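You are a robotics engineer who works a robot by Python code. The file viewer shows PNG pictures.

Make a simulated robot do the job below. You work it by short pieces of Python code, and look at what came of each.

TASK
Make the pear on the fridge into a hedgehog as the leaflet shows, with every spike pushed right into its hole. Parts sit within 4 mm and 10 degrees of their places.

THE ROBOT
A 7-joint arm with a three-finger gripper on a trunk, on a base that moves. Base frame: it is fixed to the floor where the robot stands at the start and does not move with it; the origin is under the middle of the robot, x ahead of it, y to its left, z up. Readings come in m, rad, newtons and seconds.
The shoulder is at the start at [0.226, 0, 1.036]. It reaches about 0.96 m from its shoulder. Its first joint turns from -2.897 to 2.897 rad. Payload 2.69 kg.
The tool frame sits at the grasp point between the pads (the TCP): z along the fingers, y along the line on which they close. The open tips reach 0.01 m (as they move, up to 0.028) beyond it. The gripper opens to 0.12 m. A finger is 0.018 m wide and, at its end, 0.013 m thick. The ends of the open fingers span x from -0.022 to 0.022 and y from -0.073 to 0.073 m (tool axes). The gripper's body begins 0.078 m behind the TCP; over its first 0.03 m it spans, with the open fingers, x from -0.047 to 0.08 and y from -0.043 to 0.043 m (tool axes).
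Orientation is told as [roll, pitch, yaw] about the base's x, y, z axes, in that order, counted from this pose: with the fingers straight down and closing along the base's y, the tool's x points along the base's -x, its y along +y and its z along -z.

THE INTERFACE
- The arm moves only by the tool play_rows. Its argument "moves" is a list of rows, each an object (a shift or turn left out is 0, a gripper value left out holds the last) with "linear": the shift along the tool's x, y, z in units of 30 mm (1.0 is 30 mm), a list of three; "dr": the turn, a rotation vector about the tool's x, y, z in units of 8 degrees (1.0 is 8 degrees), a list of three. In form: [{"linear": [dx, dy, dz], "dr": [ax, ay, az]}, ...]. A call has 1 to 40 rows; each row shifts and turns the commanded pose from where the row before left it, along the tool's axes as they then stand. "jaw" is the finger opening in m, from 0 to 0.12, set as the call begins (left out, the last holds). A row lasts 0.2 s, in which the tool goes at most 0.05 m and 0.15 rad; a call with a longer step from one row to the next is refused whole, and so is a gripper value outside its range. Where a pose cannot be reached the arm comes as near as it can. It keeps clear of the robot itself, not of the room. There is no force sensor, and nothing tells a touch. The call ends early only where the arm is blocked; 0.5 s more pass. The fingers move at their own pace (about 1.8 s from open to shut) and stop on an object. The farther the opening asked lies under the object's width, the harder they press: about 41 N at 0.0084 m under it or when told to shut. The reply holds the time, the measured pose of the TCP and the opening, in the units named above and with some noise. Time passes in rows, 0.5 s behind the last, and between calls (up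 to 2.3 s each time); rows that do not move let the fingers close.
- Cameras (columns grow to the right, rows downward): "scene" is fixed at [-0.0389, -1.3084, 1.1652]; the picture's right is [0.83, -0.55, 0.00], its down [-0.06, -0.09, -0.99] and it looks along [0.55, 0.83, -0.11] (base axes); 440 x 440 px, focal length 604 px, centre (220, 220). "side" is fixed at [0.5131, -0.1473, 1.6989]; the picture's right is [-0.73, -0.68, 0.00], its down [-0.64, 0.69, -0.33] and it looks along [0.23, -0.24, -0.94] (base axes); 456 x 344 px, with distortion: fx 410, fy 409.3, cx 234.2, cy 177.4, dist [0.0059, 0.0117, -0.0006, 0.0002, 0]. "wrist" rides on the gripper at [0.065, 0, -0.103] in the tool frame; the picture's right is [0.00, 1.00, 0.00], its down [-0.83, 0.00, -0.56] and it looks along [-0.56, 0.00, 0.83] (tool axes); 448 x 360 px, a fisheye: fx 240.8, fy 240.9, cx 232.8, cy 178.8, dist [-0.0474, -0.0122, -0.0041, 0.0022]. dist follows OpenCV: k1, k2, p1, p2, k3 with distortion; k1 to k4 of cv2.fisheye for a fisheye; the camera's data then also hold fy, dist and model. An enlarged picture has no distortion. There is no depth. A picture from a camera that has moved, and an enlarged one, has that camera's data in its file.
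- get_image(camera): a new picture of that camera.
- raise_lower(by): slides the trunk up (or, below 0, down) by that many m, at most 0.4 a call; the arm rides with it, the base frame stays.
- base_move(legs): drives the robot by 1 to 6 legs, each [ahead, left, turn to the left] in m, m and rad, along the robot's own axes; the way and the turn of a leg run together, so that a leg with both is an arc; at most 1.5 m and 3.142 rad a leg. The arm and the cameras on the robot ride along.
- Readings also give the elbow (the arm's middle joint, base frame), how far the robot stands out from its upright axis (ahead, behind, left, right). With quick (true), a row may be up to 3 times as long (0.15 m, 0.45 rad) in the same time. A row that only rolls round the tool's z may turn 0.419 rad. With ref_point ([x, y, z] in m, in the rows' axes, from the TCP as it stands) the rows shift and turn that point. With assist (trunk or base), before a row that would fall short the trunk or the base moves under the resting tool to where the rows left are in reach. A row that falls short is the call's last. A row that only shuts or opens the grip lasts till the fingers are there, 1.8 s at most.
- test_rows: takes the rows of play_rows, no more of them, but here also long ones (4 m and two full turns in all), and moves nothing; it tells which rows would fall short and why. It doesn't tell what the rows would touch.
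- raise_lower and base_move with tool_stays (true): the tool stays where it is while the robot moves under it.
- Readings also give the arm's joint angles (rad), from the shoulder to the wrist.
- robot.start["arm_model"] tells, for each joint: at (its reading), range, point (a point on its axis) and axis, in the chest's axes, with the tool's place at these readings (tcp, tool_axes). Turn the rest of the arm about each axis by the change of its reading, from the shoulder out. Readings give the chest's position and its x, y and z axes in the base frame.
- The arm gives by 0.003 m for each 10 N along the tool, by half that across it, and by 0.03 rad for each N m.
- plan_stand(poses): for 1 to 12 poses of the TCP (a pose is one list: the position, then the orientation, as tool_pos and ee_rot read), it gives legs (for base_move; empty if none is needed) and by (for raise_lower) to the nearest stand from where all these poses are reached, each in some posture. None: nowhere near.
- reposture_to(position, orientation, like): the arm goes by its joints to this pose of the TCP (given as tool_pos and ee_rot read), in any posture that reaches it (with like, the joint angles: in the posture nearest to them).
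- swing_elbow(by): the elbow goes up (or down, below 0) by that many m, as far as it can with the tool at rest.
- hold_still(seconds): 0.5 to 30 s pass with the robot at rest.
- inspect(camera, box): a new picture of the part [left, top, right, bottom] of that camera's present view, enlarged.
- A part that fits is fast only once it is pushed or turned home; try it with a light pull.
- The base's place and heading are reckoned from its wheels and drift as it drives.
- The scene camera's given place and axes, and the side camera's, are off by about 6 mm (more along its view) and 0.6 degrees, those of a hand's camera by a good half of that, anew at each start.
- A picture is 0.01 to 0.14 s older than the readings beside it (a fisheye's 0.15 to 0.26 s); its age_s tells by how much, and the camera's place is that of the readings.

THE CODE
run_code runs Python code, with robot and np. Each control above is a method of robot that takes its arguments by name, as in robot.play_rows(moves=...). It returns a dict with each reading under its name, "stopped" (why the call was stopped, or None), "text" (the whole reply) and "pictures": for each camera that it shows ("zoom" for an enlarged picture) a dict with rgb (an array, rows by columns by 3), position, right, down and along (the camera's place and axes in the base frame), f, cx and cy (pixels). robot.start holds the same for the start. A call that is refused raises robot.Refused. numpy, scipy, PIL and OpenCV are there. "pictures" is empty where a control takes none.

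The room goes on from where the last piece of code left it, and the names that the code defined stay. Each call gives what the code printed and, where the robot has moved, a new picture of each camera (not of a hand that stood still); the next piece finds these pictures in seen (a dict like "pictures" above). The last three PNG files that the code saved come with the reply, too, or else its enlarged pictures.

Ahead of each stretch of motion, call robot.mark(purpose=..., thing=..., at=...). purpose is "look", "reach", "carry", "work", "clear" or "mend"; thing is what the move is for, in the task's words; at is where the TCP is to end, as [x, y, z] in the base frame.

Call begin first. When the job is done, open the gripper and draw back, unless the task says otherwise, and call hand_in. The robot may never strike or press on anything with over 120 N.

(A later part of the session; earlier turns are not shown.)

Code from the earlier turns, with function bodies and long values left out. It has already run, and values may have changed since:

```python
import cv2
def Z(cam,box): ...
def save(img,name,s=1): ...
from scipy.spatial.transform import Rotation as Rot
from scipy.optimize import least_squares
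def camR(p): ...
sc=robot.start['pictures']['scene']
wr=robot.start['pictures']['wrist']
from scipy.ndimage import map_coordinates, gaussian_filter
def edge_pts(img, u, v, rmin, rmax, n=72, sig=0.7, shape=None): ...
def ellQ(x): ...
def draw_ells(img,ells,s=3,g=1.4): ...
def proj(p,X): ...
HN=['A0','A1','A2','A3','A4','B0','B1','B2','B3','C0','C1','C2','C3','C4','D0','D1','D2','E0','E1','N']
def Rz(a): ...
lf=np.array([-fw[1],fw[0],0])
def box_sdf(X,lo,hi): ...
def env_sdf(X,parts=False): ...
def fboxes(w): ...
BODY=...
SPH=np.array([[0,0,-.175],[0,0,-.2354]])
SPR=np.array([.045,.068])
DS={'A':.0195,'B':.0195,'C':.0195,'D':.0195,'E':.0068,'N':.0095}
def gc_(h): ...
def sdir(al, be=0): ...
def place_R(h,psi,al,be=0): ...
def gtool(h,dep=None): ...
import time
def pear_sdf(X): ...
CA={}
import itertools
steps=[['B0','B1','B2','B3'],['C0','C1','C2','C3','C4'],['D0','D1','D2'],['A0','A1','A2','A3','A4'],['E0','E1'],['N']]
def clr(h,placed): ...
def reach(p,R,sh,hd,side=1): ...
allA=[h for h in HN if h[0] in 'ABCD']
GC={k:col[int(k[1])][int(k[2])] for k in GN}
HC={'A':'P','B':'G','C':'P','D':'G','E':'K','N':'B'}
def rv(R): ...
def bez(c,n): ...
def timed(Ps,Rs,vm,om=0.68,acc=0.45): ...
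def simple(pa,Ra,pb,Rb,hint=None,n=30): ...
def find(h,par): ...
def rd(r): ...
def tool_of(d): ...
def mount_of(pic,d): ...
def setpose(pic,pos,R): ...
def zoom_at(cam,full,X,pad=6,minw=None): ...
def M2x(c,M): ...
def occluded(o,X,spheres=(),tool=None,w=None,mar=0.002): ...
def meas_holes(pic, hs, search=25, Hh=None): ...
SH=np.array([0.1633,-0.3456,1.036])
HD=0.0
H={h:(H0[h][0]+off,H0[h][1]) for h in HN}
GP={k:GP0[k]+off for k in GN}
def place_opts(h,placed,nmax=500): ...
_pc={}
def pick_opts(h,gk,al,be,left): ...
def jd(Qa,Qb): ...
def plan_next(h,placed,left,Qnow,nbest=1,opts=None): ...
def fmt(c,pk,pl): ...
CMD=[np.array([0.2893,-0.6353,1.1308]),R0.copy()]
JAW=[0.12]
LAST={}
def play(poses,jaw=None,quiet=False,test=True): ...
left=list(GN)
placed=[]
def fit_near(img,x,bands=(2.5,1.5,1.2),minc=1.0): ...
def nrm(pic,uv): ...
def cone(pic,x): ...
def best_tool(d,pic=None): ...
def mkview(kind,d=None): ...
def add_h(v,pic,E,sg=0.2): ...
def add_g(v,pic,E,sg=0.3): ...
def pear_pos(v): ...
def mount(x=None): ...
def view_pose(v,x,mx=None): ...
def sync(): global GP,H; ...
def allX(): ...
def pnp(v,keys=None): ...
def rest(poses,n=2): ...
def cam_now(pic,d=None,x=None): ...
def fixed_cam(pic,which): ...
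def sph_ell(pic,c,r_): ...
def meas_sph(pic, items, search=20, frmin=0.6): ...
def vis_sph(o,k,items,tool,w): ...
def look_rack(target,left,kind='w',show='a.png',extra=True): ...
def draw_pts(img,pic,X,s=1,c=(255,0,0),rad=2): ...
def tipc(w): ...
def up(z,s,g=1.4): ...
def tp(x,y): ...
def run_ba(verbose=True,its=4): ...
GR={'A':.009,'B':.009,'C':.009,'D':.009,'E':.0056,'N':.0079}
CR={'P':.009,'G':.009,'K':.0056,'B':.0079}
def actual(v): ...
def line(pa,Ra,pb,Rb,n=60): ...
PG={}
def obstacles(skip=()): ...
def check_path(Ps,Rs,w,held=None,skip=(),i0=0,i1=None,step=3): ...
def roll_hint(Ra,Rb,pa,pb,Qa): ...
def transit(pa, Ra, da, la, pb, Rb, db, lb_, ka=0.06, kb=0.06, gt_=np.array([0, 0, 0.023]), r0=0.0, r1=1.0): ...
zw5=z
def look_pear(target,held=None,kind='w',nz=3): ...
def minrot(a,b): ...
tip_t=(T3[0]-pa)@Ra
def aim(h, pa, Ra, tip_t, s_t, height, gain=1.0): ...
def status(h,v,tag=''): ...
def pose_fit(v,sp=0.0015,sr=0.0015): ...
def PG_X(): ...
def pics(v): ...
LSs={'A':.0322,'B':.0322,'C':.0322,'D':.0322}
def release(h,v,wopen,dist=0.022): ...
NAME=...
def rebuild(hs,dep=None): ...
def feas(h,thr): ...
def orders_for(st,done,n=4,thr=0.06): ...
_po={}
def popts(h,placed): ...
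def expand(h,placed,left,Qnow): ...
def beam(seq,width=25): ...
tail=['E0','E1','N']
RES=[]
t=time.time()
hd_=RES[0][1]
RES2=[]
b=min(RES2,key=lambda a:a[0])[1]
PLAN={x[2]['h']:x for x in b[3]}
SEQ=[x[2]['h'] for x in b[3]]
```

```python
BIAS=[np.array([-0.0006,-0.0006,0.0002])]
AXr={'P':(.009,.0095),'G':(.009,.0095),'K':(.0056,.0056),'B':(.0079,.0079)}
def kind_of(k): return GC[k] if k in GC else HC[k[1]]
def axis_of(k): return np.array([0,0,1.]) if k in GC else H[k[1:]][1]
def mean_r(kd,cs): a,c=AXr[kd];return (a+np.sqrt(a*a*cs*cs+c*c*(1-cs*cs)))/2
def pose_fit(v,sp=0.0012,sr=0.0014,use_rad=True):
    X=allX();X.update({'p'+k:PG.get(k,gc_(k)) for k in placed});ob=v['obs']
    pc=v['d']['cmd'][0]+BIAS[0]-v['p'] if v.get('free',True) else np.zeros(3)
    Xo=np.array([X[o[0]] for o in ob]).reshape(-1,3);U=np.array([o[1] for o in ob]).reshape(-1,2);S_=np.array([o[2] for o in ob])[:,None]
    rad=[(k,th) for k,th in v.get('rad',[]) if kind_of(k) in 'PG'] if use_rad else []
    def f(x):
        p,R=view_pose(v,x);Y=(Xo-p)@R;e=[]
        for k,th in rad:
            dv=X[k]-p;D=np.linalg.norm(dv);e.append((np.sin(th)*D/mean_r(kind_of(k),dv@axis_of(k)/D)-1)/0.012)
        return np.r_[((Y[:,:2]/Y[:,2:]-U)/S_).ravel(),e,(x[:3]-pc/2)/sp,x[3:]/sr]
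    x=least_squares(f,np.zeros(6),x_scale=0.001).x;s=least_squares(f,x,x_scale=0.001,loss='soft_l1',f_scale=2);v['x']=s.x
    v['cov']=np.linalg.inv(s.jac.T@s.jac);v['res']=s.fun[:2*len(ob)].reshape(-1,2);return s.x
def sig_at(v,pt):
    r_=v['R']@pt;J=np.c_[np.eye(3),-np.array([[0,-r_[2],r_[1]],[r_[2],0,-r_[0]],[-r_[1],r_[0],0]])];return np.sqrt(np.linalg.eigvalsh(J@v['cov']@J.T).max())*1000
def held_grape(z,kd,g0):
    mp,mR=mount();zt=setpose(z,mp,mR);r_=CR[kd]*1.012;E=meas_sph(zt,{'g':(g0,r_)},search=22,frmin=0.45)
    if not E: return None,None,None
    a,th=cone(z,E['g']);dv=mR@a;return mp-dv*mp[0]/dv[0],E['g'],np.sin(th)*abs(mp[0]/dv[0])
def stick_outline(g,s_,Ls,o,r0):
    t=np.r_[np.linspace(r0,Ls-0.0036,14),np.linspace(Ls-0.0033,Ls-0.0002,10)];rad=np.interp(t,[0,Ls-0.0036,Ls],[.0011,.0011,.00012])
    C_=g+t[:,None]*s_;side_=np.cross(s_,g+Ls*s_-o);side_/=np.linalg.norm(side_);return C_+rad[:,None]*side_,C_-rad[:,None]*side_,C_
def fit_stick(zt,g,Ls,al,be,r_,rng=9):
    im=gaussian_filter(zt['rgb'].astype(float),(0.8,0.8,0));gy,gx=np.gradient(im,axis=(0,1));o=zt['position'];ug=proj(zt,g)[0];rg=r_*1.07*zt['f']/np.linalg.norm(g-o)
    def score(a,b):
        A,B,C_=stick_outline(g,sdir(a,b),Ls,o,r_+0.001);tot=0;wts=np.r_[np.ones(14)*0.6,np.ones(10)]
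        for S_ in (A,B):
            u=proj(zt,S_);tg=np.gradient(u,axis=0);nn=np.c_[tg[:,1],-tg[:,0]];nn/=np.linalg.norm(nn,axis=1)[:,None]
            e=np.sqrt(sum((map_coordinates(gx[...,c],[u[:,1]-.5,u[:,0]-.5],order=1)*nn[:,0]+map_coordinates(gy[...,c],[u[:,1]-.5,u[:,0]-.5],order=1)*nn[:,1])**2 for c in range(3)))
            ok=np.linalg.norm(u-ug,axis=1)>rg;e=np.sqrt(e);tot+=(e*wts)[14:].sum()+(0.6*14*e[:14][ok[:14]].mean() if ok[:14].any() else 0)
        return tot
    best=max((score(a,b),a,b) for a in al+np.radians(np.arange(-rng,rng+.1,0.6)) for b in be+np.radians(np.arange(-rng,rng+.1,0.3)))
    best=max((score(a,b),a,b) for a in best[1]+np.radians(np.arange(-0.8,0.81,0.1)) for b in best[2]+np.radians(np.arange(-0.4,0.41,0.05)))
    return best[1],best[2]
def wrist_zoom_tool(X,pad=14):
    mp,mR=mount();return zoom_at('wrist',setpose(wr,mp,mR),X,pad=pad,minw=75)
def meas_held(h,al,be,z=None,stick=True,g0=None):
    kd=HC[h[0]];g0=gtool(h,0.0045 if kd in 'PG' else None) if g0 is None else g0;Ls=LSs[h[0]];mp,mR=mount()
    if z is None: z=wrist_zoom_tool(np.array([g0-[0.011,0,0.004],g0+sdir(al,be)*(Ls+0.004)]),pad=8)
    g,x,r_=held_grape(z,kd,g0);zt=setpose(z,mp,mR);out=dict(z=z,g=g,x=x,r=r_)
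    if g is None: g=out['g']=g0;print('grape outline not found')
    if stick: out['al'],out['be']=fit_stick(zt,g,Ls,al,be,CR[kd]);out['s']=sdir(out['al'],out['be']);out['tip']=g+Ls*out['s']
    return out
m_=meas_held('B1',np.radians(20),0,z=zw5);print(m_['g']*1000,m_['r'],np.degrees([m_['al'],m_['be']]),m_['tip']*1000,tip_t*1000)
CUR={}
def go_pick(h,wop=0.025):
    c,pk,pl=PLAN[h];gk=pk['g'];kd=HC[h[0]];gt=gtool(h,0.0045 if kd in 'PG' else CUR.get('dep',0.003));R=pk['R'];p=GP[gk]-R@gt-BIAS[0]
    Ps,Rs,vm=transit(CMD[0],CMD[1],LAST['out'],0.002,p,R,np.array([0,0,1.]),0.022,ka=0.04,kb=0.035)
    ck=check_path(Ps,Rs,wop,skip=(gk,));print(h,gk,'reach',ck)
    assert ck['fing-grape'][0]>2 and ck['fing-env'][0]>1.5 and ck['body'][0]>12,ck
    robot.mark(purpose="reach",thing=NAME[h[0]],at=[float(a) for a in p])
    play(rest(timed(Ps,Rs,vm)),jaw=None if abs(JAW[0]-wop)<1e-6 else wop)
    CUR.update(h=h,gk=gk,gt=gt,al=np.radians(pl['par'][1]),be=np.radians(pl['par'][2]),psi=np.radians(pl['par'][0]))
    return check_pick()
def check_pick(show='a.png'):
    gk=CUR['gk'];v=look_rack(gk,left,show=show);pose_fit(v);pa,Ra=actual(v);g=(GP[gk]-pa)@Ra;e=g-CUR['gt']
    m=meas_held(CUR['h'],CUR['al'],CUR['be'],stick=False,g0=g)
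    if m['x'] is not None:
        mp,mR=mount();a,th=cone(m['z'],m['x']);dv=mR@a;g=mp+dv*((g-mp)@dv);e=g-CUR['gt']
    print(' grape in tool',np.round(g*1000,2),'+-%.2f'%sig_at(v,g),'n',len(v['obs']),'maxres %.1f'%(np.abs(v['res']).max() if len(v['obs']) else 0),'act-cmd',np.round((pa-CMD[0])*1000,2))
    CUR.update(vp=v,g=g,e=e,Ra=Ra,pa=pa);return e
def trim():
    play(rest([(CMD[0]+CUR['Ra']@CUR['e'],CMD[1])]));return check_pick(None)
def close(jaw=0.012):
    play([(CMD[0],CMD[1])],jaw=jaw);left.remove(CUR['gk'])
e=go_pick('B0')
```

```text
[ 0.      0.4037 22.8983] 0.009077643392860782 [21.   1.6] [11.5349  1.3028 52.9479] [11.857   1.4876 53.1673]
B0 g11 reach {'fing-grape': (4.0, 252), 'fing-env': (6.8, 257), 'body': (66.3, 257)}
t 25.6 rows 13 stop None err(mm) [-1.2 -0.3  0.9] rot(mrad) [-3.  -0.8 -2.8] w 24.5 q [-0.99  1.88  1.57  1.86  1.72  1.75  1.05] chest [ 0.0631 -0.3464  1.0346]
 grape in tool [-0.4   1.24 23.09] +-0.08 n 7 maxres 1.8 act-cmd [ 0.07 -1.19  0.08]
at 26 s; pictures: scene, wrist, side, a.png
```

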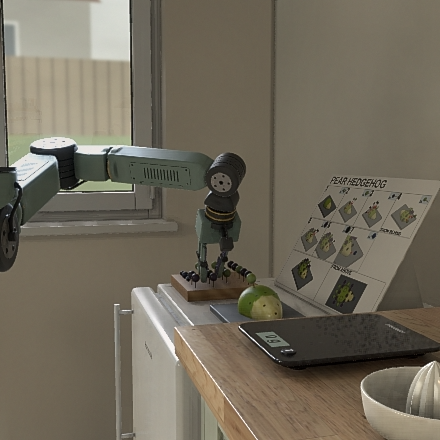

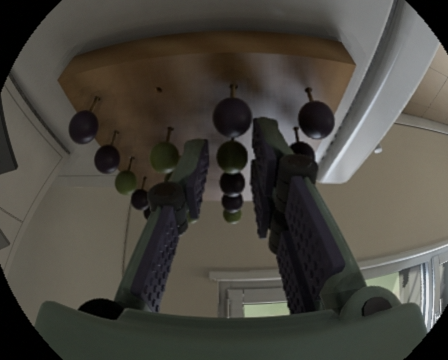

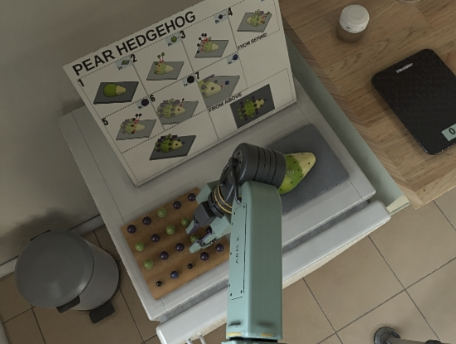

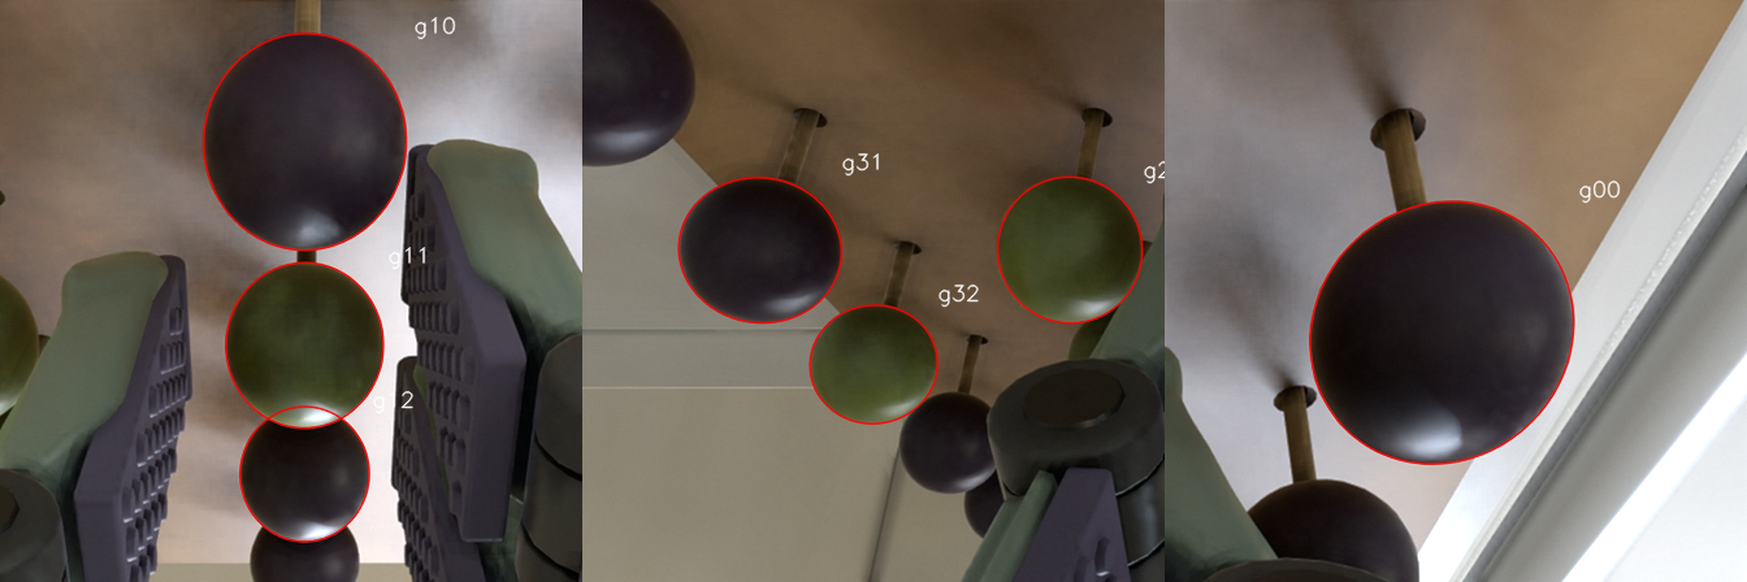

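```python
def look_pear(target,held=None,kind='w',nz=4):
    d=LAST['d'];full=cam_now(robot.get_image(camera='wrist')['pictures']['wrist']);o=full['position'];tool=tool_of(d);w=d['gripper_width']
    items={'p'+k:(PG.get(k,gc_(k)),GR[k[0]]*1.012) for k in placed};sph=list(items.values());hs=[]
    for k in placed: sph+=[(H[k][0]+H[k][1]*t,0.0012) for t in np.arange(0.001,0.010,0.002)]
    if held is not None:
        g,s_,Ls,r_=held;hs=[(tool[0]+tool[1]@g,r_)];sph+=hs+[(tool[0]+tool[1]@(g+s_*t),0.001) for t in np.arange(r_,Ls-0.001,0.002)]
    hh,ww=full['rgb'].shape[:2];X={}
    inpic=lambda u,m: m<u[0]<ww-m and m<u[1]<hh-65 and np.hypot(u[0]-232,u[1]-179)<235
    for k in HN:
        if k in placed or (k==target and held is not None and CUR.get('inside')): continue
        v=o-H[k][0];v/=np.linalg.norm(v)
        if v@H[k][1]>0.3 and inpic(proj(full,H[k][0])[0],4) and not occluded(o,H[k][0]+H[k][1]*0.0005,sph,tool,w,mar=0.002): X[k]=H[k][0]
    it2=dict(items);it2.update({'held':s for s in hs})
    for k,(c,r_) in items.items():
        if inpic(proj(full,c)[0],14) and vis_sph(o,k,it2,tool,w)>0.6 and pear_sdf(o+(c-o)*np.linspace(0.5,1,30)[:,None]).min()>r_*0.6: X[k]=c
    v=mkview(kind,d);ims=[];todo=sorted(X,key=lambda k:np.linalg.norm(X[k]-H[target][0]))
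    for it in range(nz):
        if not todo: break
        U=proj(full,np.array([X[k] for k in todo]));pd=np.array([24 if k[0]=='p' else 11 for k in todo])[:,None];grp=[0]
        for j in range(1,len(todo)):
            gj=grp+[j]
            if ((U[gj]+pd[gj]).max(0)-(U[gj]-pd[gj]).min(0)).max()<112: grp=gj
        lo=(U[grp]-pd[grp]).min(0);hi=(U[grp]+pd[grp]).max(0);c=(lo+hi)/2;s_=max((hi-lo).max(),75)/2;grp=[todo[j] for j in grp]
        z=Z('wrist',[float(round(b,1)) for b in (max(0,c[0]-s_),max(0,c[1]-s_),min(ww,c[0]+s_),min(hh,c[1]+s_))]);zc=cam_now(z)
        E=meas_holes(zc,[k for k in grp if k[0]!='p'],search=22);add_h(v,z,E,0.4)
        E2=meas_sph(zc,{k:items[k] for k in grp if k[0]=='p'},search=22,frmin=0.55);add_g(v,z,E2,1.0)
        ims.append(draw_ells(z['rgb'],{**E,**E2},s=1,g=1.3));todo=[k for k in todo if k not in grp]
    v['ims']=ims;v['vis']=list(X);return v
def held_t(): return (CUR['g'],CUR['s'],LSs[CUR['h'][0]],GR[CUR['h'][0]])
def overlay(v,m=None,name='b.png',inside=False):
    h=CUR['h'];pa,Ra=actual(v);n=H[h][1];tip=pa+Ra@(CUR['g']+CUR['s']*LSs[h[0]]);gw=pa+Ra@CUR['g']
    X=np.array([gw,H[h][0]]+([] if inside else [tip]));ims=[]
    z=zoom_at('scene',fixed_cam(sc,'scene'),X,minw=44);ims.append(draw_pts(up(z,1.3),fixed_cam(z,'scene'),X,1.3,rad=1))
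    z=m['z'];zt=setpose(z,*view_pose(v,v['x']));b=draw_pts(up(z,1.3),zt,X[1:2],1.3,rad=2)
    if not inside:
        A,B,_=stick_outline(gw,Ra@CUR['s'],LSs[h[0]],zt['position'],GR[h[0]]+0.001);draw_pts(b,zt,np.vstack([A[::3],B[::3],[tip]]),1.3,c=(0,255,255),rad=1)
    if m['x'] is not None: x=m['x'];cv2.ellipse(b,(int(x[0]*1.3),int(x[1]*1.3)),(int(x[2]*1.3),int(x[3]*1.3)),np.degrees(x[4]),0,360,(255,0,0),1,cv2.LINE_AA)
    ims.append(b[:572]);ims+=[np.vstack([cv2.resize(i,(286,286)) for i in (v['ims']+[np.zeros((9,9,3),np.uint8)]*4)[j:j+2]]) for j in (0,2)]
    save(np.hstack(ims),name)
def survey():
    h=CUR['h'];CUR['inside']=False;m=meas_held(h,CUR['al'],CUR['be'],g0=CUR['g']);CUR.update(g=m['g'],s=m['s'],m=m)
    v=look_pear(h,held=held_t());pose_fit(v);pa,Ra=actual(v);n=H[h][1];e=pa+Ra@m['tip']-H[h][0];CUR.update(v=v,e=e)
    print(' held g',np.round(m['g']*1000,2),'r %.2f'%((m['r'] or 0)*1000),'al,be',np.round(np.degrees([m['al'],m['be']]),1),'| marks',len(v['obs']),'of',len(v['vis']),'maxres %.1f'%np.abs(v['res']).max(),'sig %.2f'%sig_at(v,m['tip']))
    print(' tip height %.2f lateral(tool) %s |%.2f| angle %.1f act-cmd %s'%(e@n*1000,np.round((e-n*(e@n))@Ra*1000,2),np.linalg.norm(e-n*(e@n))*1000,np.degrees(np.arccos(-(Ra@m['s'])@n)),np.round((pa-CMD[0])*1000,2)))
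    overlay(v,m);return e
def go_carry(hgt=0.005,ka=0.05,kb=0.035,lb_=0.010,la=0.028,**kw):
    h=CUR['h'];n=H[h][1];g=np.array([0,CUR['gt'][1],CUR['g'][2]]);CUR['g']=g;CUR['s']=sdir(CUR['al'],CUR['be']);Ls=LSs[h[0]]
    R=place_R(h,CUR['psi'],CUR['al'],CUR['be']);p=H[h][0]+n*(Ls+hgt)-R@g-BIAS[0]
    Ps,Rs,vm=transit(CMD[0],CMD[1],np.array([0,0,1.]),la,p,R,n,lb_,ka=ka,kb=kb,**kw)
    ck=check_path(Ps,Rs,2*GR[h[0]]-0.001,held=held_t());print(h,'carry',ck)
    assert ck['fing-grape'][0]>2 and ck['fing-env'][0]>1.5 and ck['body'][0]>12 and ck['spike-grape'][0]>4 and ck['spike-env(mid)'][0]>5,ck
    robot.mark(purpose="carry",thing=NAME[h[0]],at=[float(a) for a in p-n*(Ls+hgt-DS[h[0]])])
    play(rest(timed(Ps,Rs,vm)));return survey()
close();e=go_carry()
```

```text
t 26.4 rows 1 stop None err(mm) [-1.  -0.2  0.6] rot(mrad) [-3.  -0.8 -2.8] w 16.8 q [-0.99  1.87  1.57  1.86  1.73  1.75  1.05] chest [ 0.0632 -0.3463  1.0345]
B0 carry {'fing-grape': (1.8, 0), 'fing-env': (6.8, 0), 'body': (66.3, 0), 'spike-grape': (13.8, 72), 'spike-env(mid)': (22.3, 207)}
Traceback (most recent call last):
  File "code48", line 55, in <module>
    close();e=go_carry()
              ~~~~~~~~^^
  File "code48", line 52, in go_carry
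    assert ck['fing-grape'][0]>2 and ck['fing-env'][0]>1.5 and ck['body'][0]>12 and ck['spike-grape'][0]>4 and ck['spike-env(mid)'][0]>5,ck
           ^^^^^^^^^^^^^^^^^^^^^^^^^^^^^^^^^^^^^^^^^^^^^^^^^^^^^^^^^^^^^^^^^^^^^^^^^^^^^^^^^^^^^^^^^^^^^^^^^^^^^^^^^^^^^^^^^^^^^^^^^^^^^
AssertionError: {'fing-grape': (1.8, 0), 'fing-env': (6.8, 0), 'body': (66.3, 0), 'spike-grape': (13.8, 72), 'spike-env(mid)': (22.3, 207)}
at 26 s; pictures: scene, wrist, side
```

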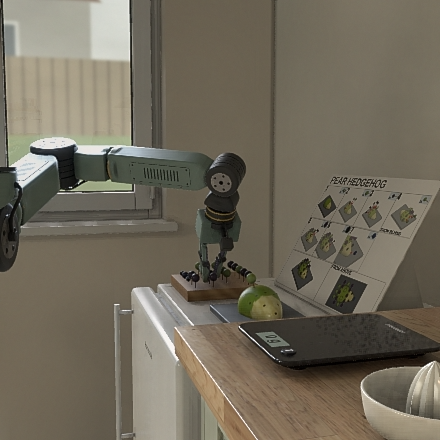

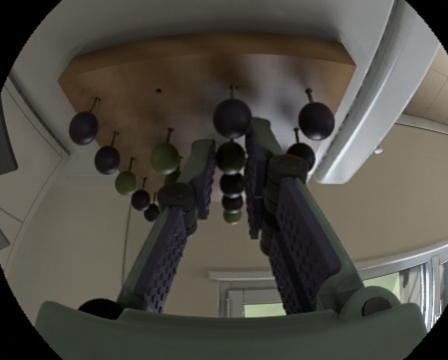

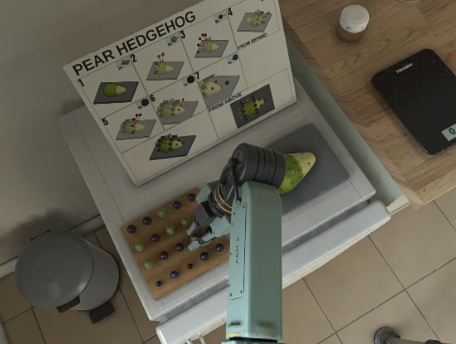

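```python
def go_carry(hgt=0.005,ka=0.05,kb=0.035,lb_=0.010,la=0.028,**kw):
    h=CUR['h'];n=H[h][1];g=np.array([0,CUR['gt'][1],CUR['g'][2]]);CUR['g']=g;CUR['s']=sdir(CUR['al'],CUR['be']);Ls=LSs[h[0]]
    R=place_R(h,CUR['psi'],CUR['al'],CUR['be']);p=H[h][0]+n*(Ls+hgt)-R@g-BIAS[0]
    Ps,Rs,vm=transit(CMD[0],CMD[1],np.array([0,0,1.]),la,p,R,n,lb_,ka=ka,kb=kb,**kw)
    ck=check_path(Ps,Rs,2*GR[h[0]]-0.001,held=held_t(),i0=9);print(h,'carry',ck)
    assert ck['fing-grape'][0]>2 and ck['fing-env'][0]>1.5 and ck['body'][0]>12 and ck['spike-grape'][0]>4 and ck['spike-env(mid)'][0]>5,ck
    robot.mark(purpose="carry",thing=NAME[h[0]],at=[float(a) for a in p-n*(Ls+hgt-DS[h[0]])])
    play(rest(timed(Ps,Rs,vm)));return survey()
def pick_cands(h,gk,al,be,left,yaws=np.arange(0,360,10.),dop=0.007,dep=None):
    s=sdir(np.radians(al),np.radians(be));yt=np.array([0,1.,0])-s*s[1];yt/=np.linalg.norm(yt);B=np.c_[np.cross(yt,s),yt,s].T
    d=np.array([0,0,-1.]);ys=Rz(np.radians(yaws))@lf;A=np.stack([np.cross(ys,d),ys,np.tile(d,(len(ys),1))],2);Rs=A@B
    r=GR[h[0]];g=gtool(h,0.0045 if r>0.008 else dep);w=2*r+dop;p=GP[gk]-Rs@g
    nb=[k for k in left if k!=gk and np.linalg.norm(GP[k]-GP[gk])<0.09];cg=np.full(len(p),0.05)
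    if nb:
        Cn=np.einsum('nkj,nji->nki',np.array([GP[k] for k in nb])[None]-p[:,None],Rs);rr=np.array([CR[GC[k]] for k in nb])+0.0002
        for t,ww,bonus in ((0,w,0),(0.005,w,0),(0.012,w,0),(0,2*r-0.0012,0.001),(0.005,2*r-0.0012,0.001)):
            for lo,hi in fboxes(ww): cg=np.minimum(cg,(box_sdf(Cn+s*t,lo,hi)-rr).min(1)+bonus)
    Bp=p[:,None]+np.einsum('nij,kj->nki',Rs,BODY);Sp=p[:,None]+np.einsum('nij,kj->nki',Rs,SPH)
    ce=np.minimum(env_sdf(Bp).min(1),(env_sdf(Sp)-SPR).min(1))
    return yaws,Rs,p,cg,ce
_pc.clear()
e=go_carry()
```

```text
B0 carry {'fing-grape': (5.2, 9), 'fing-env': (15.4, 9), 'body': (71.8, 9), 'spike-grape': (13.8, 72), 'spike-env(mid)': (21.3, 210)}
t 29.8 rows 16 stop None err(mm) [ 1.4 -1.8 -0.5] rot(mrad) [ 1.   2.4 -3.3] w 16.8 q [-0.96  1.78  1.28  2.36  1.7   1.6  -0.7 ] chest [ 0.0632 -0.3464  1.0345]
 held g [ 0.    0.31 21.36] r 8.97 al,be [29.7  4.1] | marks 10 of 12 maxres 4.3 sig 0.14
 tip height 4.83 lateral(tool) [ 1.18  0.92 -0.68] |1.65| angle 4.2 act-cmd [ 1.73 -0.55  0.1 ]
at 30 s; pictures: scene, wrist, side, b.png
```

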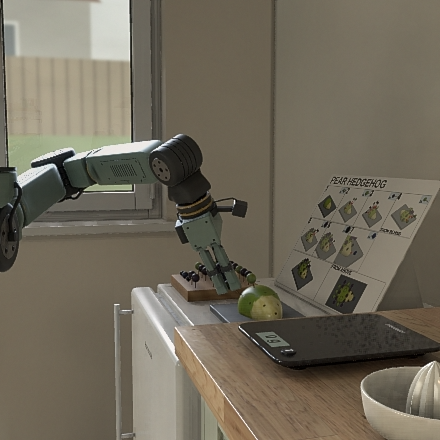

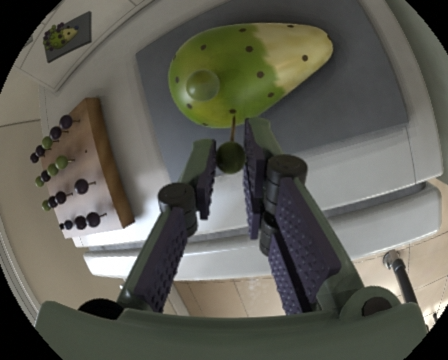

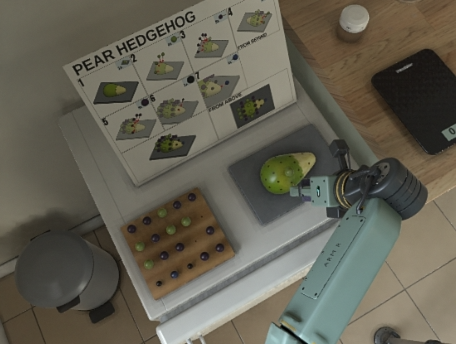

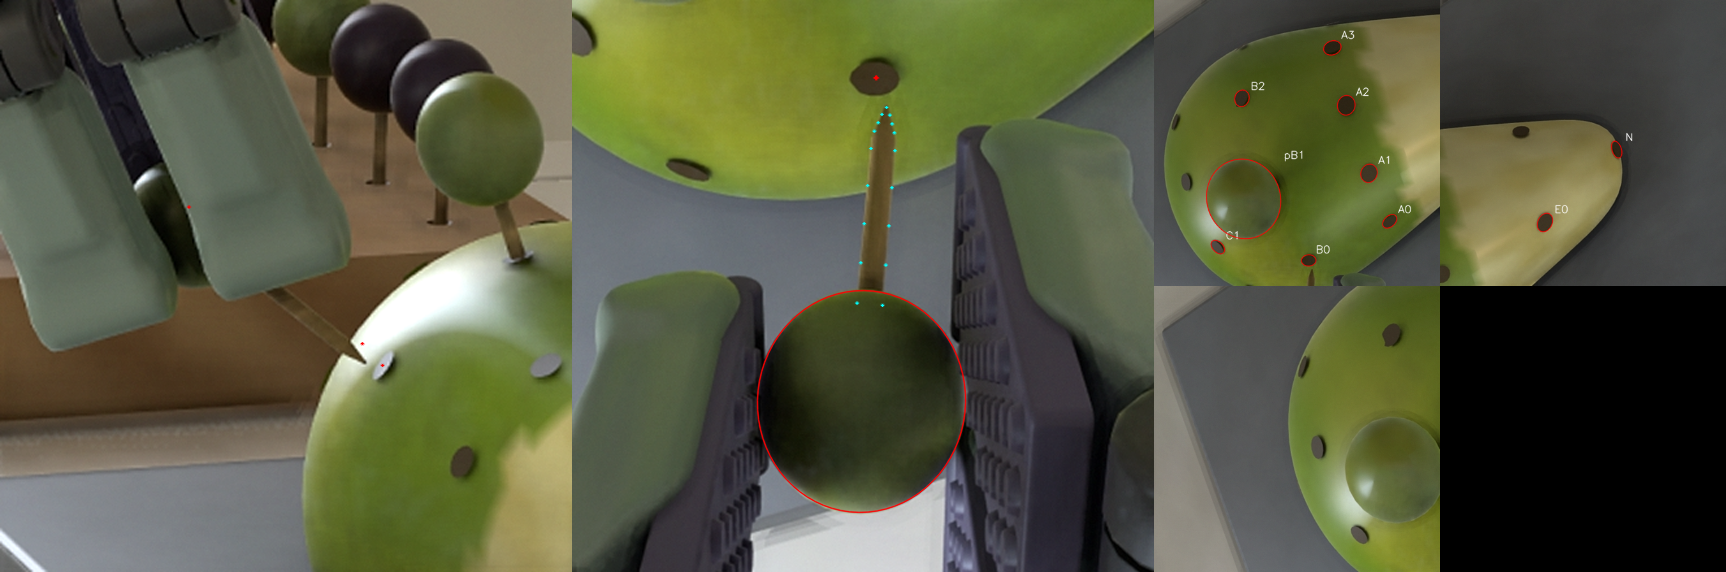

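```python
def ellipsoid_fit(zt,x,s_,kd,g0):
    a,c=AXr[kd];pts,st=edge_pts(zt['rgb'],x[0],x[1],-2.5,2.5,shape=ellQ(x),n=180);o=zt['position']
    D=np.c_[nrm(zt,pts),np.ones(len(pts))]@camR(zt).T;D/=np.linalg.norm(D,axis=1)[:,None]
    near=o+D*((g0-o)@D.T)[:,None];k=(np.abs(near[:,1])<LAST['d']['gripper_width']/2-0.0007)&(st>0.25);D=D[k]
    S_=np.eye(3)+(a/c-1)*np.outer(s_,s_);Ds=D@S_;Ds/=np.linalg.norm(Ds,axis=1)[:,None]
    f=lambda g:(np.linalg.norm(np.cross((g-o)@S_,Ds),axis=1)-a)*1000
    s=least_squares(f,g0,x_scale=0.001,loss='cauchy',f_scale=0.03);return s.x,np.median(np.abs(s.fun)),len(D)
def on_ray_at(o,dv,g,Ls):
    b=dv@(o-g);return o+dv*(-b+np.sqrt(max(b*b-((o-g)@(o-g)-Ls*Ls),0)))
def meas_held(h,al,be,z=None,stick=True,g0=None):
    kd=HC[h[0]];g0=gtool(h,0.0045 if kd in 'PG' else None) if g0 is None else g0;Ls=LSs[h[0]];mp,mR=mount()
    if z is None: z=wrist_zoom_tool(np.array([g0-[0.011,0,0.004],g0+sdir(al,be)*(Ls+0.004)]),pad=8)
    g,x,r_=held_grape(z,kd,g0);zt=setpose(z,mp,mR);out=dict(z=z,gx0=g,x=x,r=r_)
    if g is None: g=g0;print('grape outline not found')
    else: g,out['med'],out['n']=ellipsoid_fit(zt,x,sdir(al,be),kd,g)
    out['g']=g
    if stick: out['al'],out['be']=fit_stick(zt,g,Ls,al,be,CR[kd]);out['s']=sdir(out['al'],out['be']);out['tip']=g+Ls*out['s']
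    return out
def scene_depth(v,m,h,rng=0.004):
    # slide the spike along the hand camera's line of sight until it matches the scene picture
    pa,Ra=actual(v);mp,_=mount();Ls=LSs[h[0]];dg=m['g']-mp;dg/=np.linalg.norm(dg);dt=m['tip']-mp;dt/=np.linalg.norm(dt)
    z=zoom_at('scene',fixed_cam(sc,'scene'),pa+np.array([m['g'],m['tip']])@Ra.T,minw=60);zc=fixed_cam(z,'scene');o=zc['position']
    im=gaussian_filter(z['rgb'].astype(float),(0.8,0.8,0));gy,gx=np.gradient(im,axis=(0,1));sph=[(PG.get(k,gc_(k)),GR[k[0]]) for k in placed]+[(pa+Ra@m['g'],GR[h[0]])]
    _,_,C0=stick_outline(pa+Ra@m['g'],Ra@m['s'],Ls,o,GR[h[0]]+0.001)
    vis=np.array([not occluded(o+(c-o)*0.85,c,sph,(pa,Ra),LAST['d']['gripper_width'],mar=0.001) and pear_sdf(c+(o-c)/np.linalg.norm(o-c)*np.arange(0,0.14,0.002)[:,None]).min()>0.001 for c in C0])
    if vis.sum()<6: return None,vis.sum(),0
    ts=np.arange(-rng,rng,0.0001);S_=[]
    for t in ts:
        g=m['g']+dg*t;tip=on_ray_at(mp,dt,g,Ls);A,B,_=stick_outline(pa+Ra@g,Ra@(tip-g)/Ls,Ls,o,GR[h[0]]+0.001);tot=0
        for E_ in (A,B):
            u=proj(zc,E_);tg=np.gradient(u,axis=0);nn=np.c_[tg[:,1],-tg[:,0]];nn/=np.linalg.norm(nn,axis=1)[:,None]
            e=np.sqrt(sum((map_coordinates(gx[...,c],[u[:,1]-.5,u[:,0]-.5],order=1)*nn[:,0]+map_coordinates(gy[...,c],[u[:,1]-.5,u[:,0]-.5],order=1)*nn[:,1])**2 for c in range(3)))
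            tot+=np.sqrt(e)[vis].sum()
        S_.append(tot)
    S_=gaussian_filter(np.array(S_),1.5);j=S_.argmax();return ts[j],vis.sum(),S_[j]/np.median(S_)
def slide(m,h,t):
    mp,_=mount();Ls=LSs[h[0]];dg=m['g']-mp;dg/=np.linalg.norm(dg);dt=m['tip']-mp;dt/=np.linalg.norm(dt)
    m['g']=m['g']+dg*t;m['tip']=on_ray_at(mp,dt,m['g'],Ls);m['s']=(m['tip']-m['g'])/Ls;m['al']=np.arctan2(m['s'][0],m['s'][2]);m['be']=np.arcsin(m['s'][1])
DEPB=[0.0];DEPL=[]
def survey():
    h=CUR['h'];CUR['inside']=False;m=meas_held(h,CUR['al'],CUR['be'],g0=CUR['g']);slide(m,h,DEPB[0]);CUR.update(g=m['g'],s=m['s'],m=m)
    v=look_pear(h,held=held_t());pose_fit(v);pa,Ra=actual(v);n=H[h][1];t,nv,q=scene_depth(v,m,h)
    print(' wrist g',np.round(m['g']*1000,2),'fit %.3f n %d'%(m.get('med',9),m.get('n',0)),'| scene slide',None if t is None else round(t*1000,2),'vis',nv,'q %.2f'%q)
    if t is not None and q>1.35 and abs(t)<0.002: slide(m,h,t*0.8);DEPL.append((h,t+DEPB[0],nv,q))
    e=pa+Ra@m['tip']-H[h][0];CUR.update(v=v,e=e,g=m['g'],s=m['s'])
    print(' held g',np.round(m['g']*1000,2),'al,be',np.round(np.degrees([m['al'],m['be']]),1),'| marks',len(v['obs']),'of',len(v['vis']),'maxres %.1f'%np.abs(v['res']).max(),'sig %.2f'%sig_at(v,m['tip']))
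    print(' tip height %.2f lateral(tool) %s |%.2f| angle %.1f act-cmd %s'%(e@n*1000,np.round((e-n*(e@n))@Ra*1000,2),np.linalg.norm(e-n*(e@n))*1000,np.degrees(np.arccos(-(Ra@m['s'])@n)),np.round((pa-CMD[0])*1000,2)))
    overlay(v,m);return e
m_=meas_held('B1',np.radians(20),0,z=zw5);print(m_['g']*1000,m_['med'],m_['n'],np.degrees([m_['al'],m_['be']]),m_['tip']*1000,tip_t*1000)
e=survey();print({o[0]:np.round(r_,1) for o,r_ in zip(CUR['v']['obs'],CUR['v']['res'])})
```

```text
[-0.1643  0.45   23.2716] 0.03482180148677624 118 [21.   1.5] [11.3711  1.2929 53.3226] [11.857   1.4876 53.1673]
 wrist g [-1.37  0.4  23.95] fit 0.053 n 122 | scene slide 0.7 vis 17 q 2.30
 held g [-1.64  0.39 24.44] al,be [31.5  4. ] | marks 10 of 12 maxres 4.3 sig 0.15
 tip height 3.03 lateral(tool) [-0.51  1.01  0.3 ] |1.17| angle 4.4 act-cmd [ 1.67 -0.57  0.13]
{'B0': array([-0.6,  0.6]), 'A0': array([-0.7,  0.7]), 'C1': array([1.7, 0.7]), 'A1': array([-0.3, -0.4]), 'A2': array([0.4, 0.4]), 'B2': array([-0.5, -0.1]), 'A3': array([-0.9, -1.2]), 'pB1': array([ 4.3, -2.3]), 'E0': array([-0.1,  0.4]), 'N': array([ 0.1, -0.3])}
at 30 s; pictures: b.png
```

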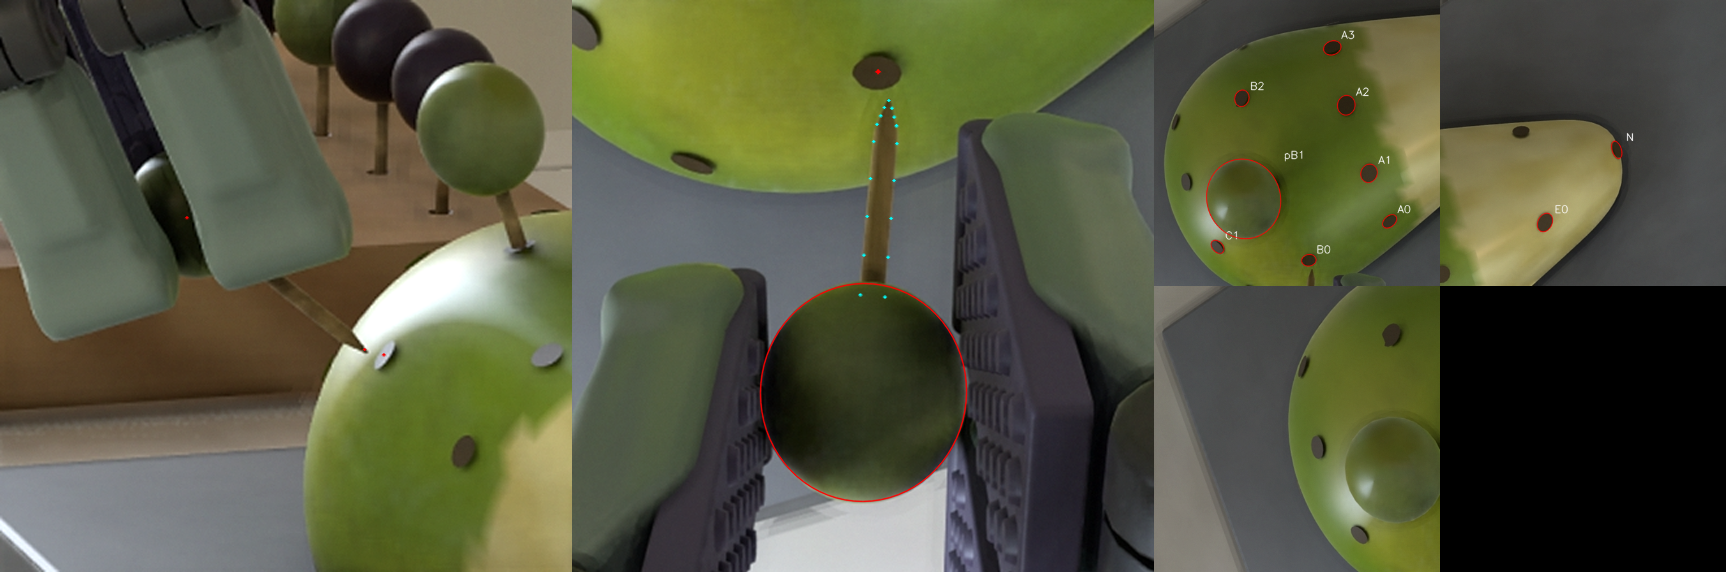

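```python
def tip_t_(): return CUR['g']+CUR['s']*LSs[CUR['h'][0]]
def ins_clear(R,extra=0.001,wopen=None):
    h=CUR['h'];n=H[h][1];hs=np.linspace(LSs[h[0]]+0.002,DS[h[0]]-extra,18);Ps=H[h][0]+hs[:,None]*n-R@CUR['g']
    return check_path(Ps,np.tile(R,(18,1,1)),wopen or LAST['d']['gripper_width'],step=1)
def align(hgt=0.0015,gain=1.0):
    h=CUR['h'];pa,Ra=actual(CUR['v']);n=H[h][1];tp_=tip_t_();pc,Rc=aim(h,pa,Ra,tp_,CUR['s'],hgt,gain);print(' clearance when in',ins_clear(Rc@CMD[1].T@Ra))
    s=np.linspace(0,1,50);Rs=CMD[1]@Rot.from_rotvec(np.minimum(1,s*1.3)[:,None]*rv(CMD[1].T@Rc)).as_matrix()
    T0=CMD[0]+CMD[1]@tp_;T1=pc+Rc@tp_;dv=T1-T0;ax_=n*(dv@n);Tp=T0+np.minimum(1,s*1.5)[:,None]*(dv-ax_)+s[:,None]*ax_
    robot.mark(purpose="carry",thing=NAME[h[0]],at=[float(a) for a in pc-n*(LSs[h[0]]+hgt-DS[h[0]])])
    play(rest(timed(Tp-Rs@tp_,Rs,0.04,om=0.2,acc=0.1)));return survey()
def inside_status(tag):
    h=CUR['h'];CUR['inside']=True;m=meas_held(h,np.arctan2(CUR['s'][0],CUR['s'][2]),np.arcsin(CUR['s'][1]),stick=False,g0=CUR['g'],z=wrist_zoom_tool(np.array([CUR['g']-[0.011,0,0.004],CUR['g']+CUR['s']*0.03]),pad=8))
    v=look_pear(h,held=held_t());v['free']=False;pose_fit(v);pa,Ra=actual(v);n=H[h][1]
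    # the grape: on the hand camera's ray, nearest to the hole's axis
    mp,_=mount();o=pa+Ra@mp;dv=Ra@(m['g']-mp);dv/=np.linalg.norm(dv);t=np.linalg.lstsq(np.c_[dv,-n],H[h][0]-o,rcond=None)[0];gw=pa+Ra@m['g'];e=gw-H[h][0]
    hp=(pa+Ra@CUR['g']-H[h][0])@n;hc=(CMD[0]+CMD[1]@CUR['g']-H[h][0])@n
    print(' %s: grape height %.2f (ray %.2f) lateral %.2f | hand %.2f cmd %.2f lag %.2f | slip %s marks %d maxres %.1f sig %.2f'%(tag,e@n*1000,t[1]*1000,np.linalg.norm(e-n*(e@n))*1000,hp*1000,hc*1000,(hp-hc)*1000,np.round((m['g']-CUR['g'])*1000,1),len(v['obs']),np.abs(v['res']).max(),sig_at(v,m['g'])))
    CUR.update(v=v,hp=hp,hc=hc,gh=e@n,ghr=t[1],gw=gw);overlay(v,m,'c.png',inside=True);return v
def insert(over=0.0035,gain=0.0):
    h=CUR['h'];pa,Ra=actual(CUR['v']);n=H[h][1];tp_=tip_t_();h0=(pa+Ra@tp_-H[h][0])@n
    ck=ins_clear(Ra);print(' clearance when in',ck);assert ck['fing-grape'][0]>0.3 and ck['fing-env'][0]>0.5 and ck['body'][0]>8
    p1,R1=aim(h,pa,Ra,tp_,CUR['s'],min(0.0005,h0-0.001),gain);p2,R2=aim(h,pa,Ra,tp_,CUR['s'],DS[h[0]]-LSs[h[0]]-over,gain)
    # if the spike is askew, steer the grape to the axis as the tip goes in
    gl=pa+Ra@CUR['g']+(p2-CMD[0])-H[h][0];gl-=n*(gl@n);p2=p2-gl*0.5*(1-gain)
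    Ps,Rs=line(CMD[0],CMD[1],p1,R1,20);Ps=np.vstack([Ps,np.linspace(p1,p2,60)[1:]]);Rs=np.vstack([Rs,np.tile(R2,(59,1,1))])
    robot.mark(purpose="work",thing=NAME[h[0]],at=[float(a) for a in p2+n*over])
    play(rest(timed(Ps,Rs,np.r_[np.full(20,0.008),np.full(59,0.016)],acc=0.1)));CUR['lag0']=(pa+Ra@CUR['g']-CMD[0]*0)@n*0;return inside_status('pressed')
def pull(by=0.0022):
    h=CUR['h'];n=H[h][1];d_=CUR['hp']-CUR['hc']+by-CUR.get('off0',0);gh0=CUR['hp']
    play(rest([(CMD[0]+n*d_*0.6,CMD[1]),(CMD[0]+n*d_,CMD[1])]));v=inside_status('pulled');print(' hand moved by %.2f'%((CUR['hp']-gh0)*1000));return CUR['hp']-gh0
def pear_check():
    z=Z("scene",[223,255,297,329]);zc=fixed_cam(z,'scene');E=meas_holes(zc,[k for k in('A0','A1','A2','E0','E1','N') if k not in placed],search=12)
    print(' pear shift px',{k:np.round(x[:2]-proj(zc,H[k][0])[0],1) for k,x in E.items()})
e=align()
```

```text
clearance when in {'fing-grape': (11.2, 17), 'fing-env': (7.1, 17), 'body': (79.0, 7)}
t 31.1 rows 6 stop None err(mm) [ 0.3 -1.4  0.6] rot(mrad) [0.  0.9 2.7] w 16.8 q [-0.92  1.82  1.31  2.36  1.72  1.64 -0.81] chest [ 0.0631 -0.3463  1.0345]
 wrist g [-1.27  0.41 23.74] fit 0.058 n 122 | scene slide 0.4 vis 15 q 2.50
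 held g [-1.42  0.41 24.02] al,be [31.3  4. ] | marks 9 of 11 maxres 5.3 sig 0.18
 tip height 2.04 lateral(tool) [-0.64  0.54  0.34] |0.90| angle 0.4 act-cmd [ 0.73 -0.43 -0.63]
at 31 s; pictures: scene, wrist, side, b.png
```

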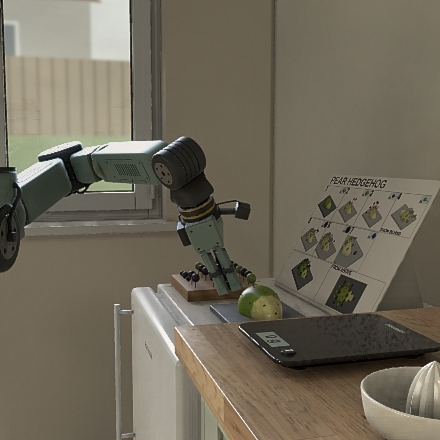

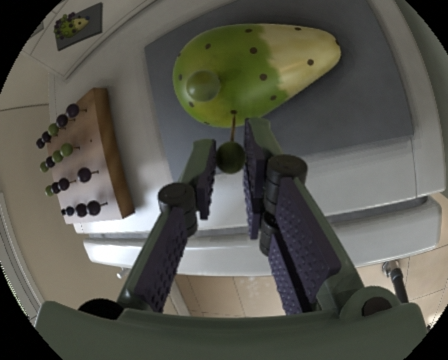

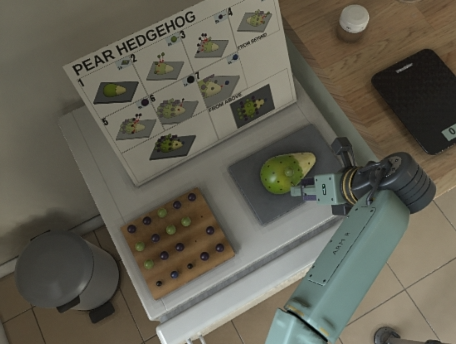

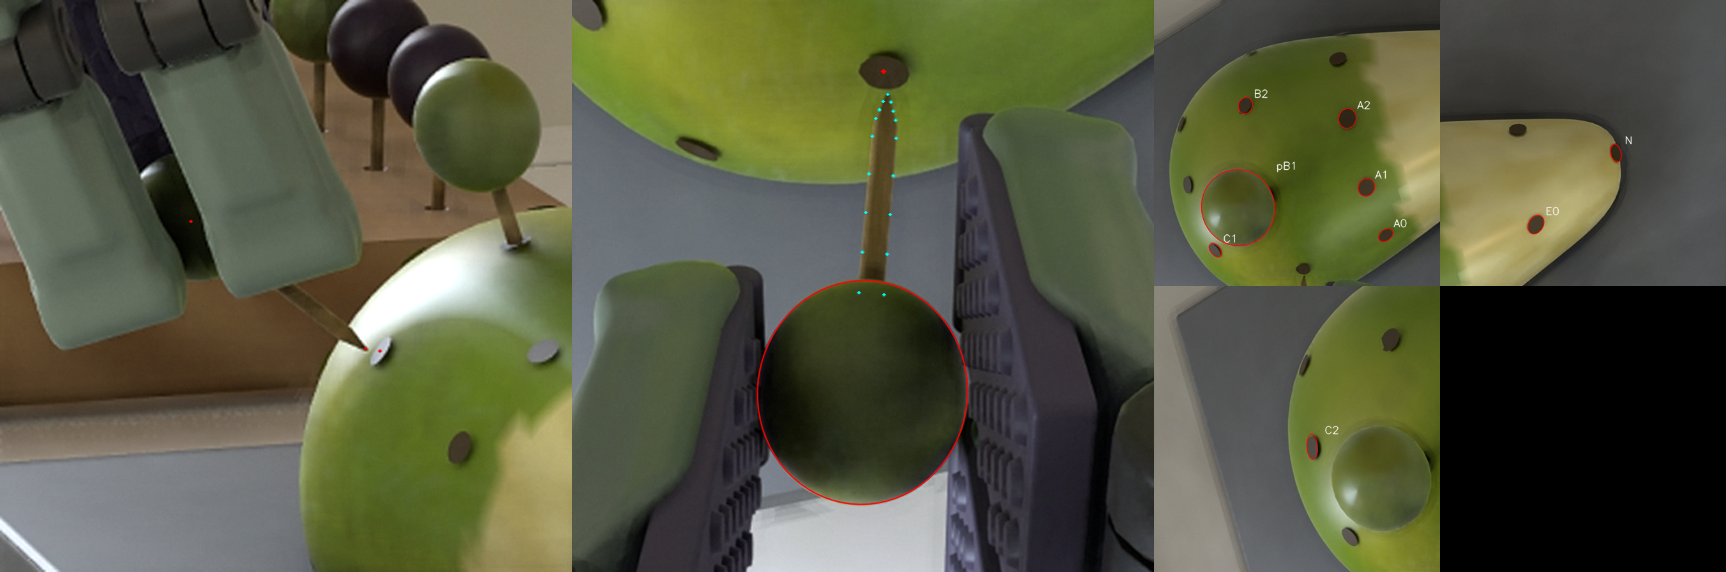

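```python
def insert(over=0.0035,gain=0.0):
    h=CUR['h'];pa,Ra=actual(CUR['v']);n=H[h][1];tp_=tip_t_();h0=(pa+Ra@tp_-H[h][0])@n
    ck=ins_clear(Ra);print(' clearance when in',ck);assert ck['fing-grape'][0]>0.3 and ck['fing-env'][0]>0.5 and ck['body'][0]>8
    CUR['lag0']=(pa+Ra@CUR['g']-CMD[0]-CMD[1]@CUR['g'])@n;print(' free lag %.2f'%(CUR['lag0']*1000))
    p1,R1=aim(h,pa,Ra,tp_,CUR['s'],min(0.0005,h0-0.001),gain);p2,R2=aim(h,pa,Ra,tp_,CUR['s'],DS[h[0]]-LSs[h[0]]-over,gain)
    gl=pa+Ra@CUR['g']+(p2-CMD[0])-H[h][0];gl-=n*(gl@n);p2=p2-gl*0.5*(1-gain)
    Ps,Rs=line(CMD[0],CMD[1],p1,R1,20);Ps=np.vstack([Ps,np.linspace(p1,p2,60)[1:]]);Rs=np.vstack([Rs,np.tile(R2,(59,1,1))])
    robot.mark(purpose="work",thing=NAME[h[0]],at=[float(a) for a in p2+n*over])
    play(rest(timed(Ps,Rs,np.r_[np.full(20,0.008),np.full(59,0.016)],acc=0.1)));return inside_status('pressed')
def pull(by=0.003):
    h=CUR['h'];n=H[h][1];d_=CUR['hp']-CUR['hc']-CUR['lag0']+by;gh0=CUR['hp']
    play(rest([(CMD[0]+n*d_*0.6,CMD[1]),(CMD[0]+n*d_,CMD[1])]));v=inside_status('pulled');print(' hand moved by %.2f'%((CUR['hp']-gh0)*1000));return CUR['hp']-gh0
VS=[CUR['v']]
v=insert();pear_check()
```

```text
clearance when in {'fing-grape': (11.5, 17), 'fing-env': (6.5, 17), 'body': (79.0, 14)}
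 free lag -1.02
t 33.2 rows 10 stop None err(mm) [-2.4  0.7  1.5] rot(mrad) [3.3 4.6 4.7] w 16.8 q [-0.89  1.81  1.35  2.33  1.75  1.62 -0.8 ] chest [ 0.0626 -0.3462  1.0346]
 pressed: grape height 17.75 (ray 17.63) lateral 0.22 | hand 17.79 cmd 15.52 lag 2.27 | slip [ 0.  -0.1  0. ] marks 8 maxres 4.3 sig 0.18
 pear shift px {'A0': array([ 0. , -0.1]), 'A1': array([ 0.1, -0. ]), 'A2': array([0.3, 0.1]), 'E0': array([-0.1, -0.1]), 'N': array([-0., -0.])}
at 33 s; pictures: scene, wrist, side, c.png
```

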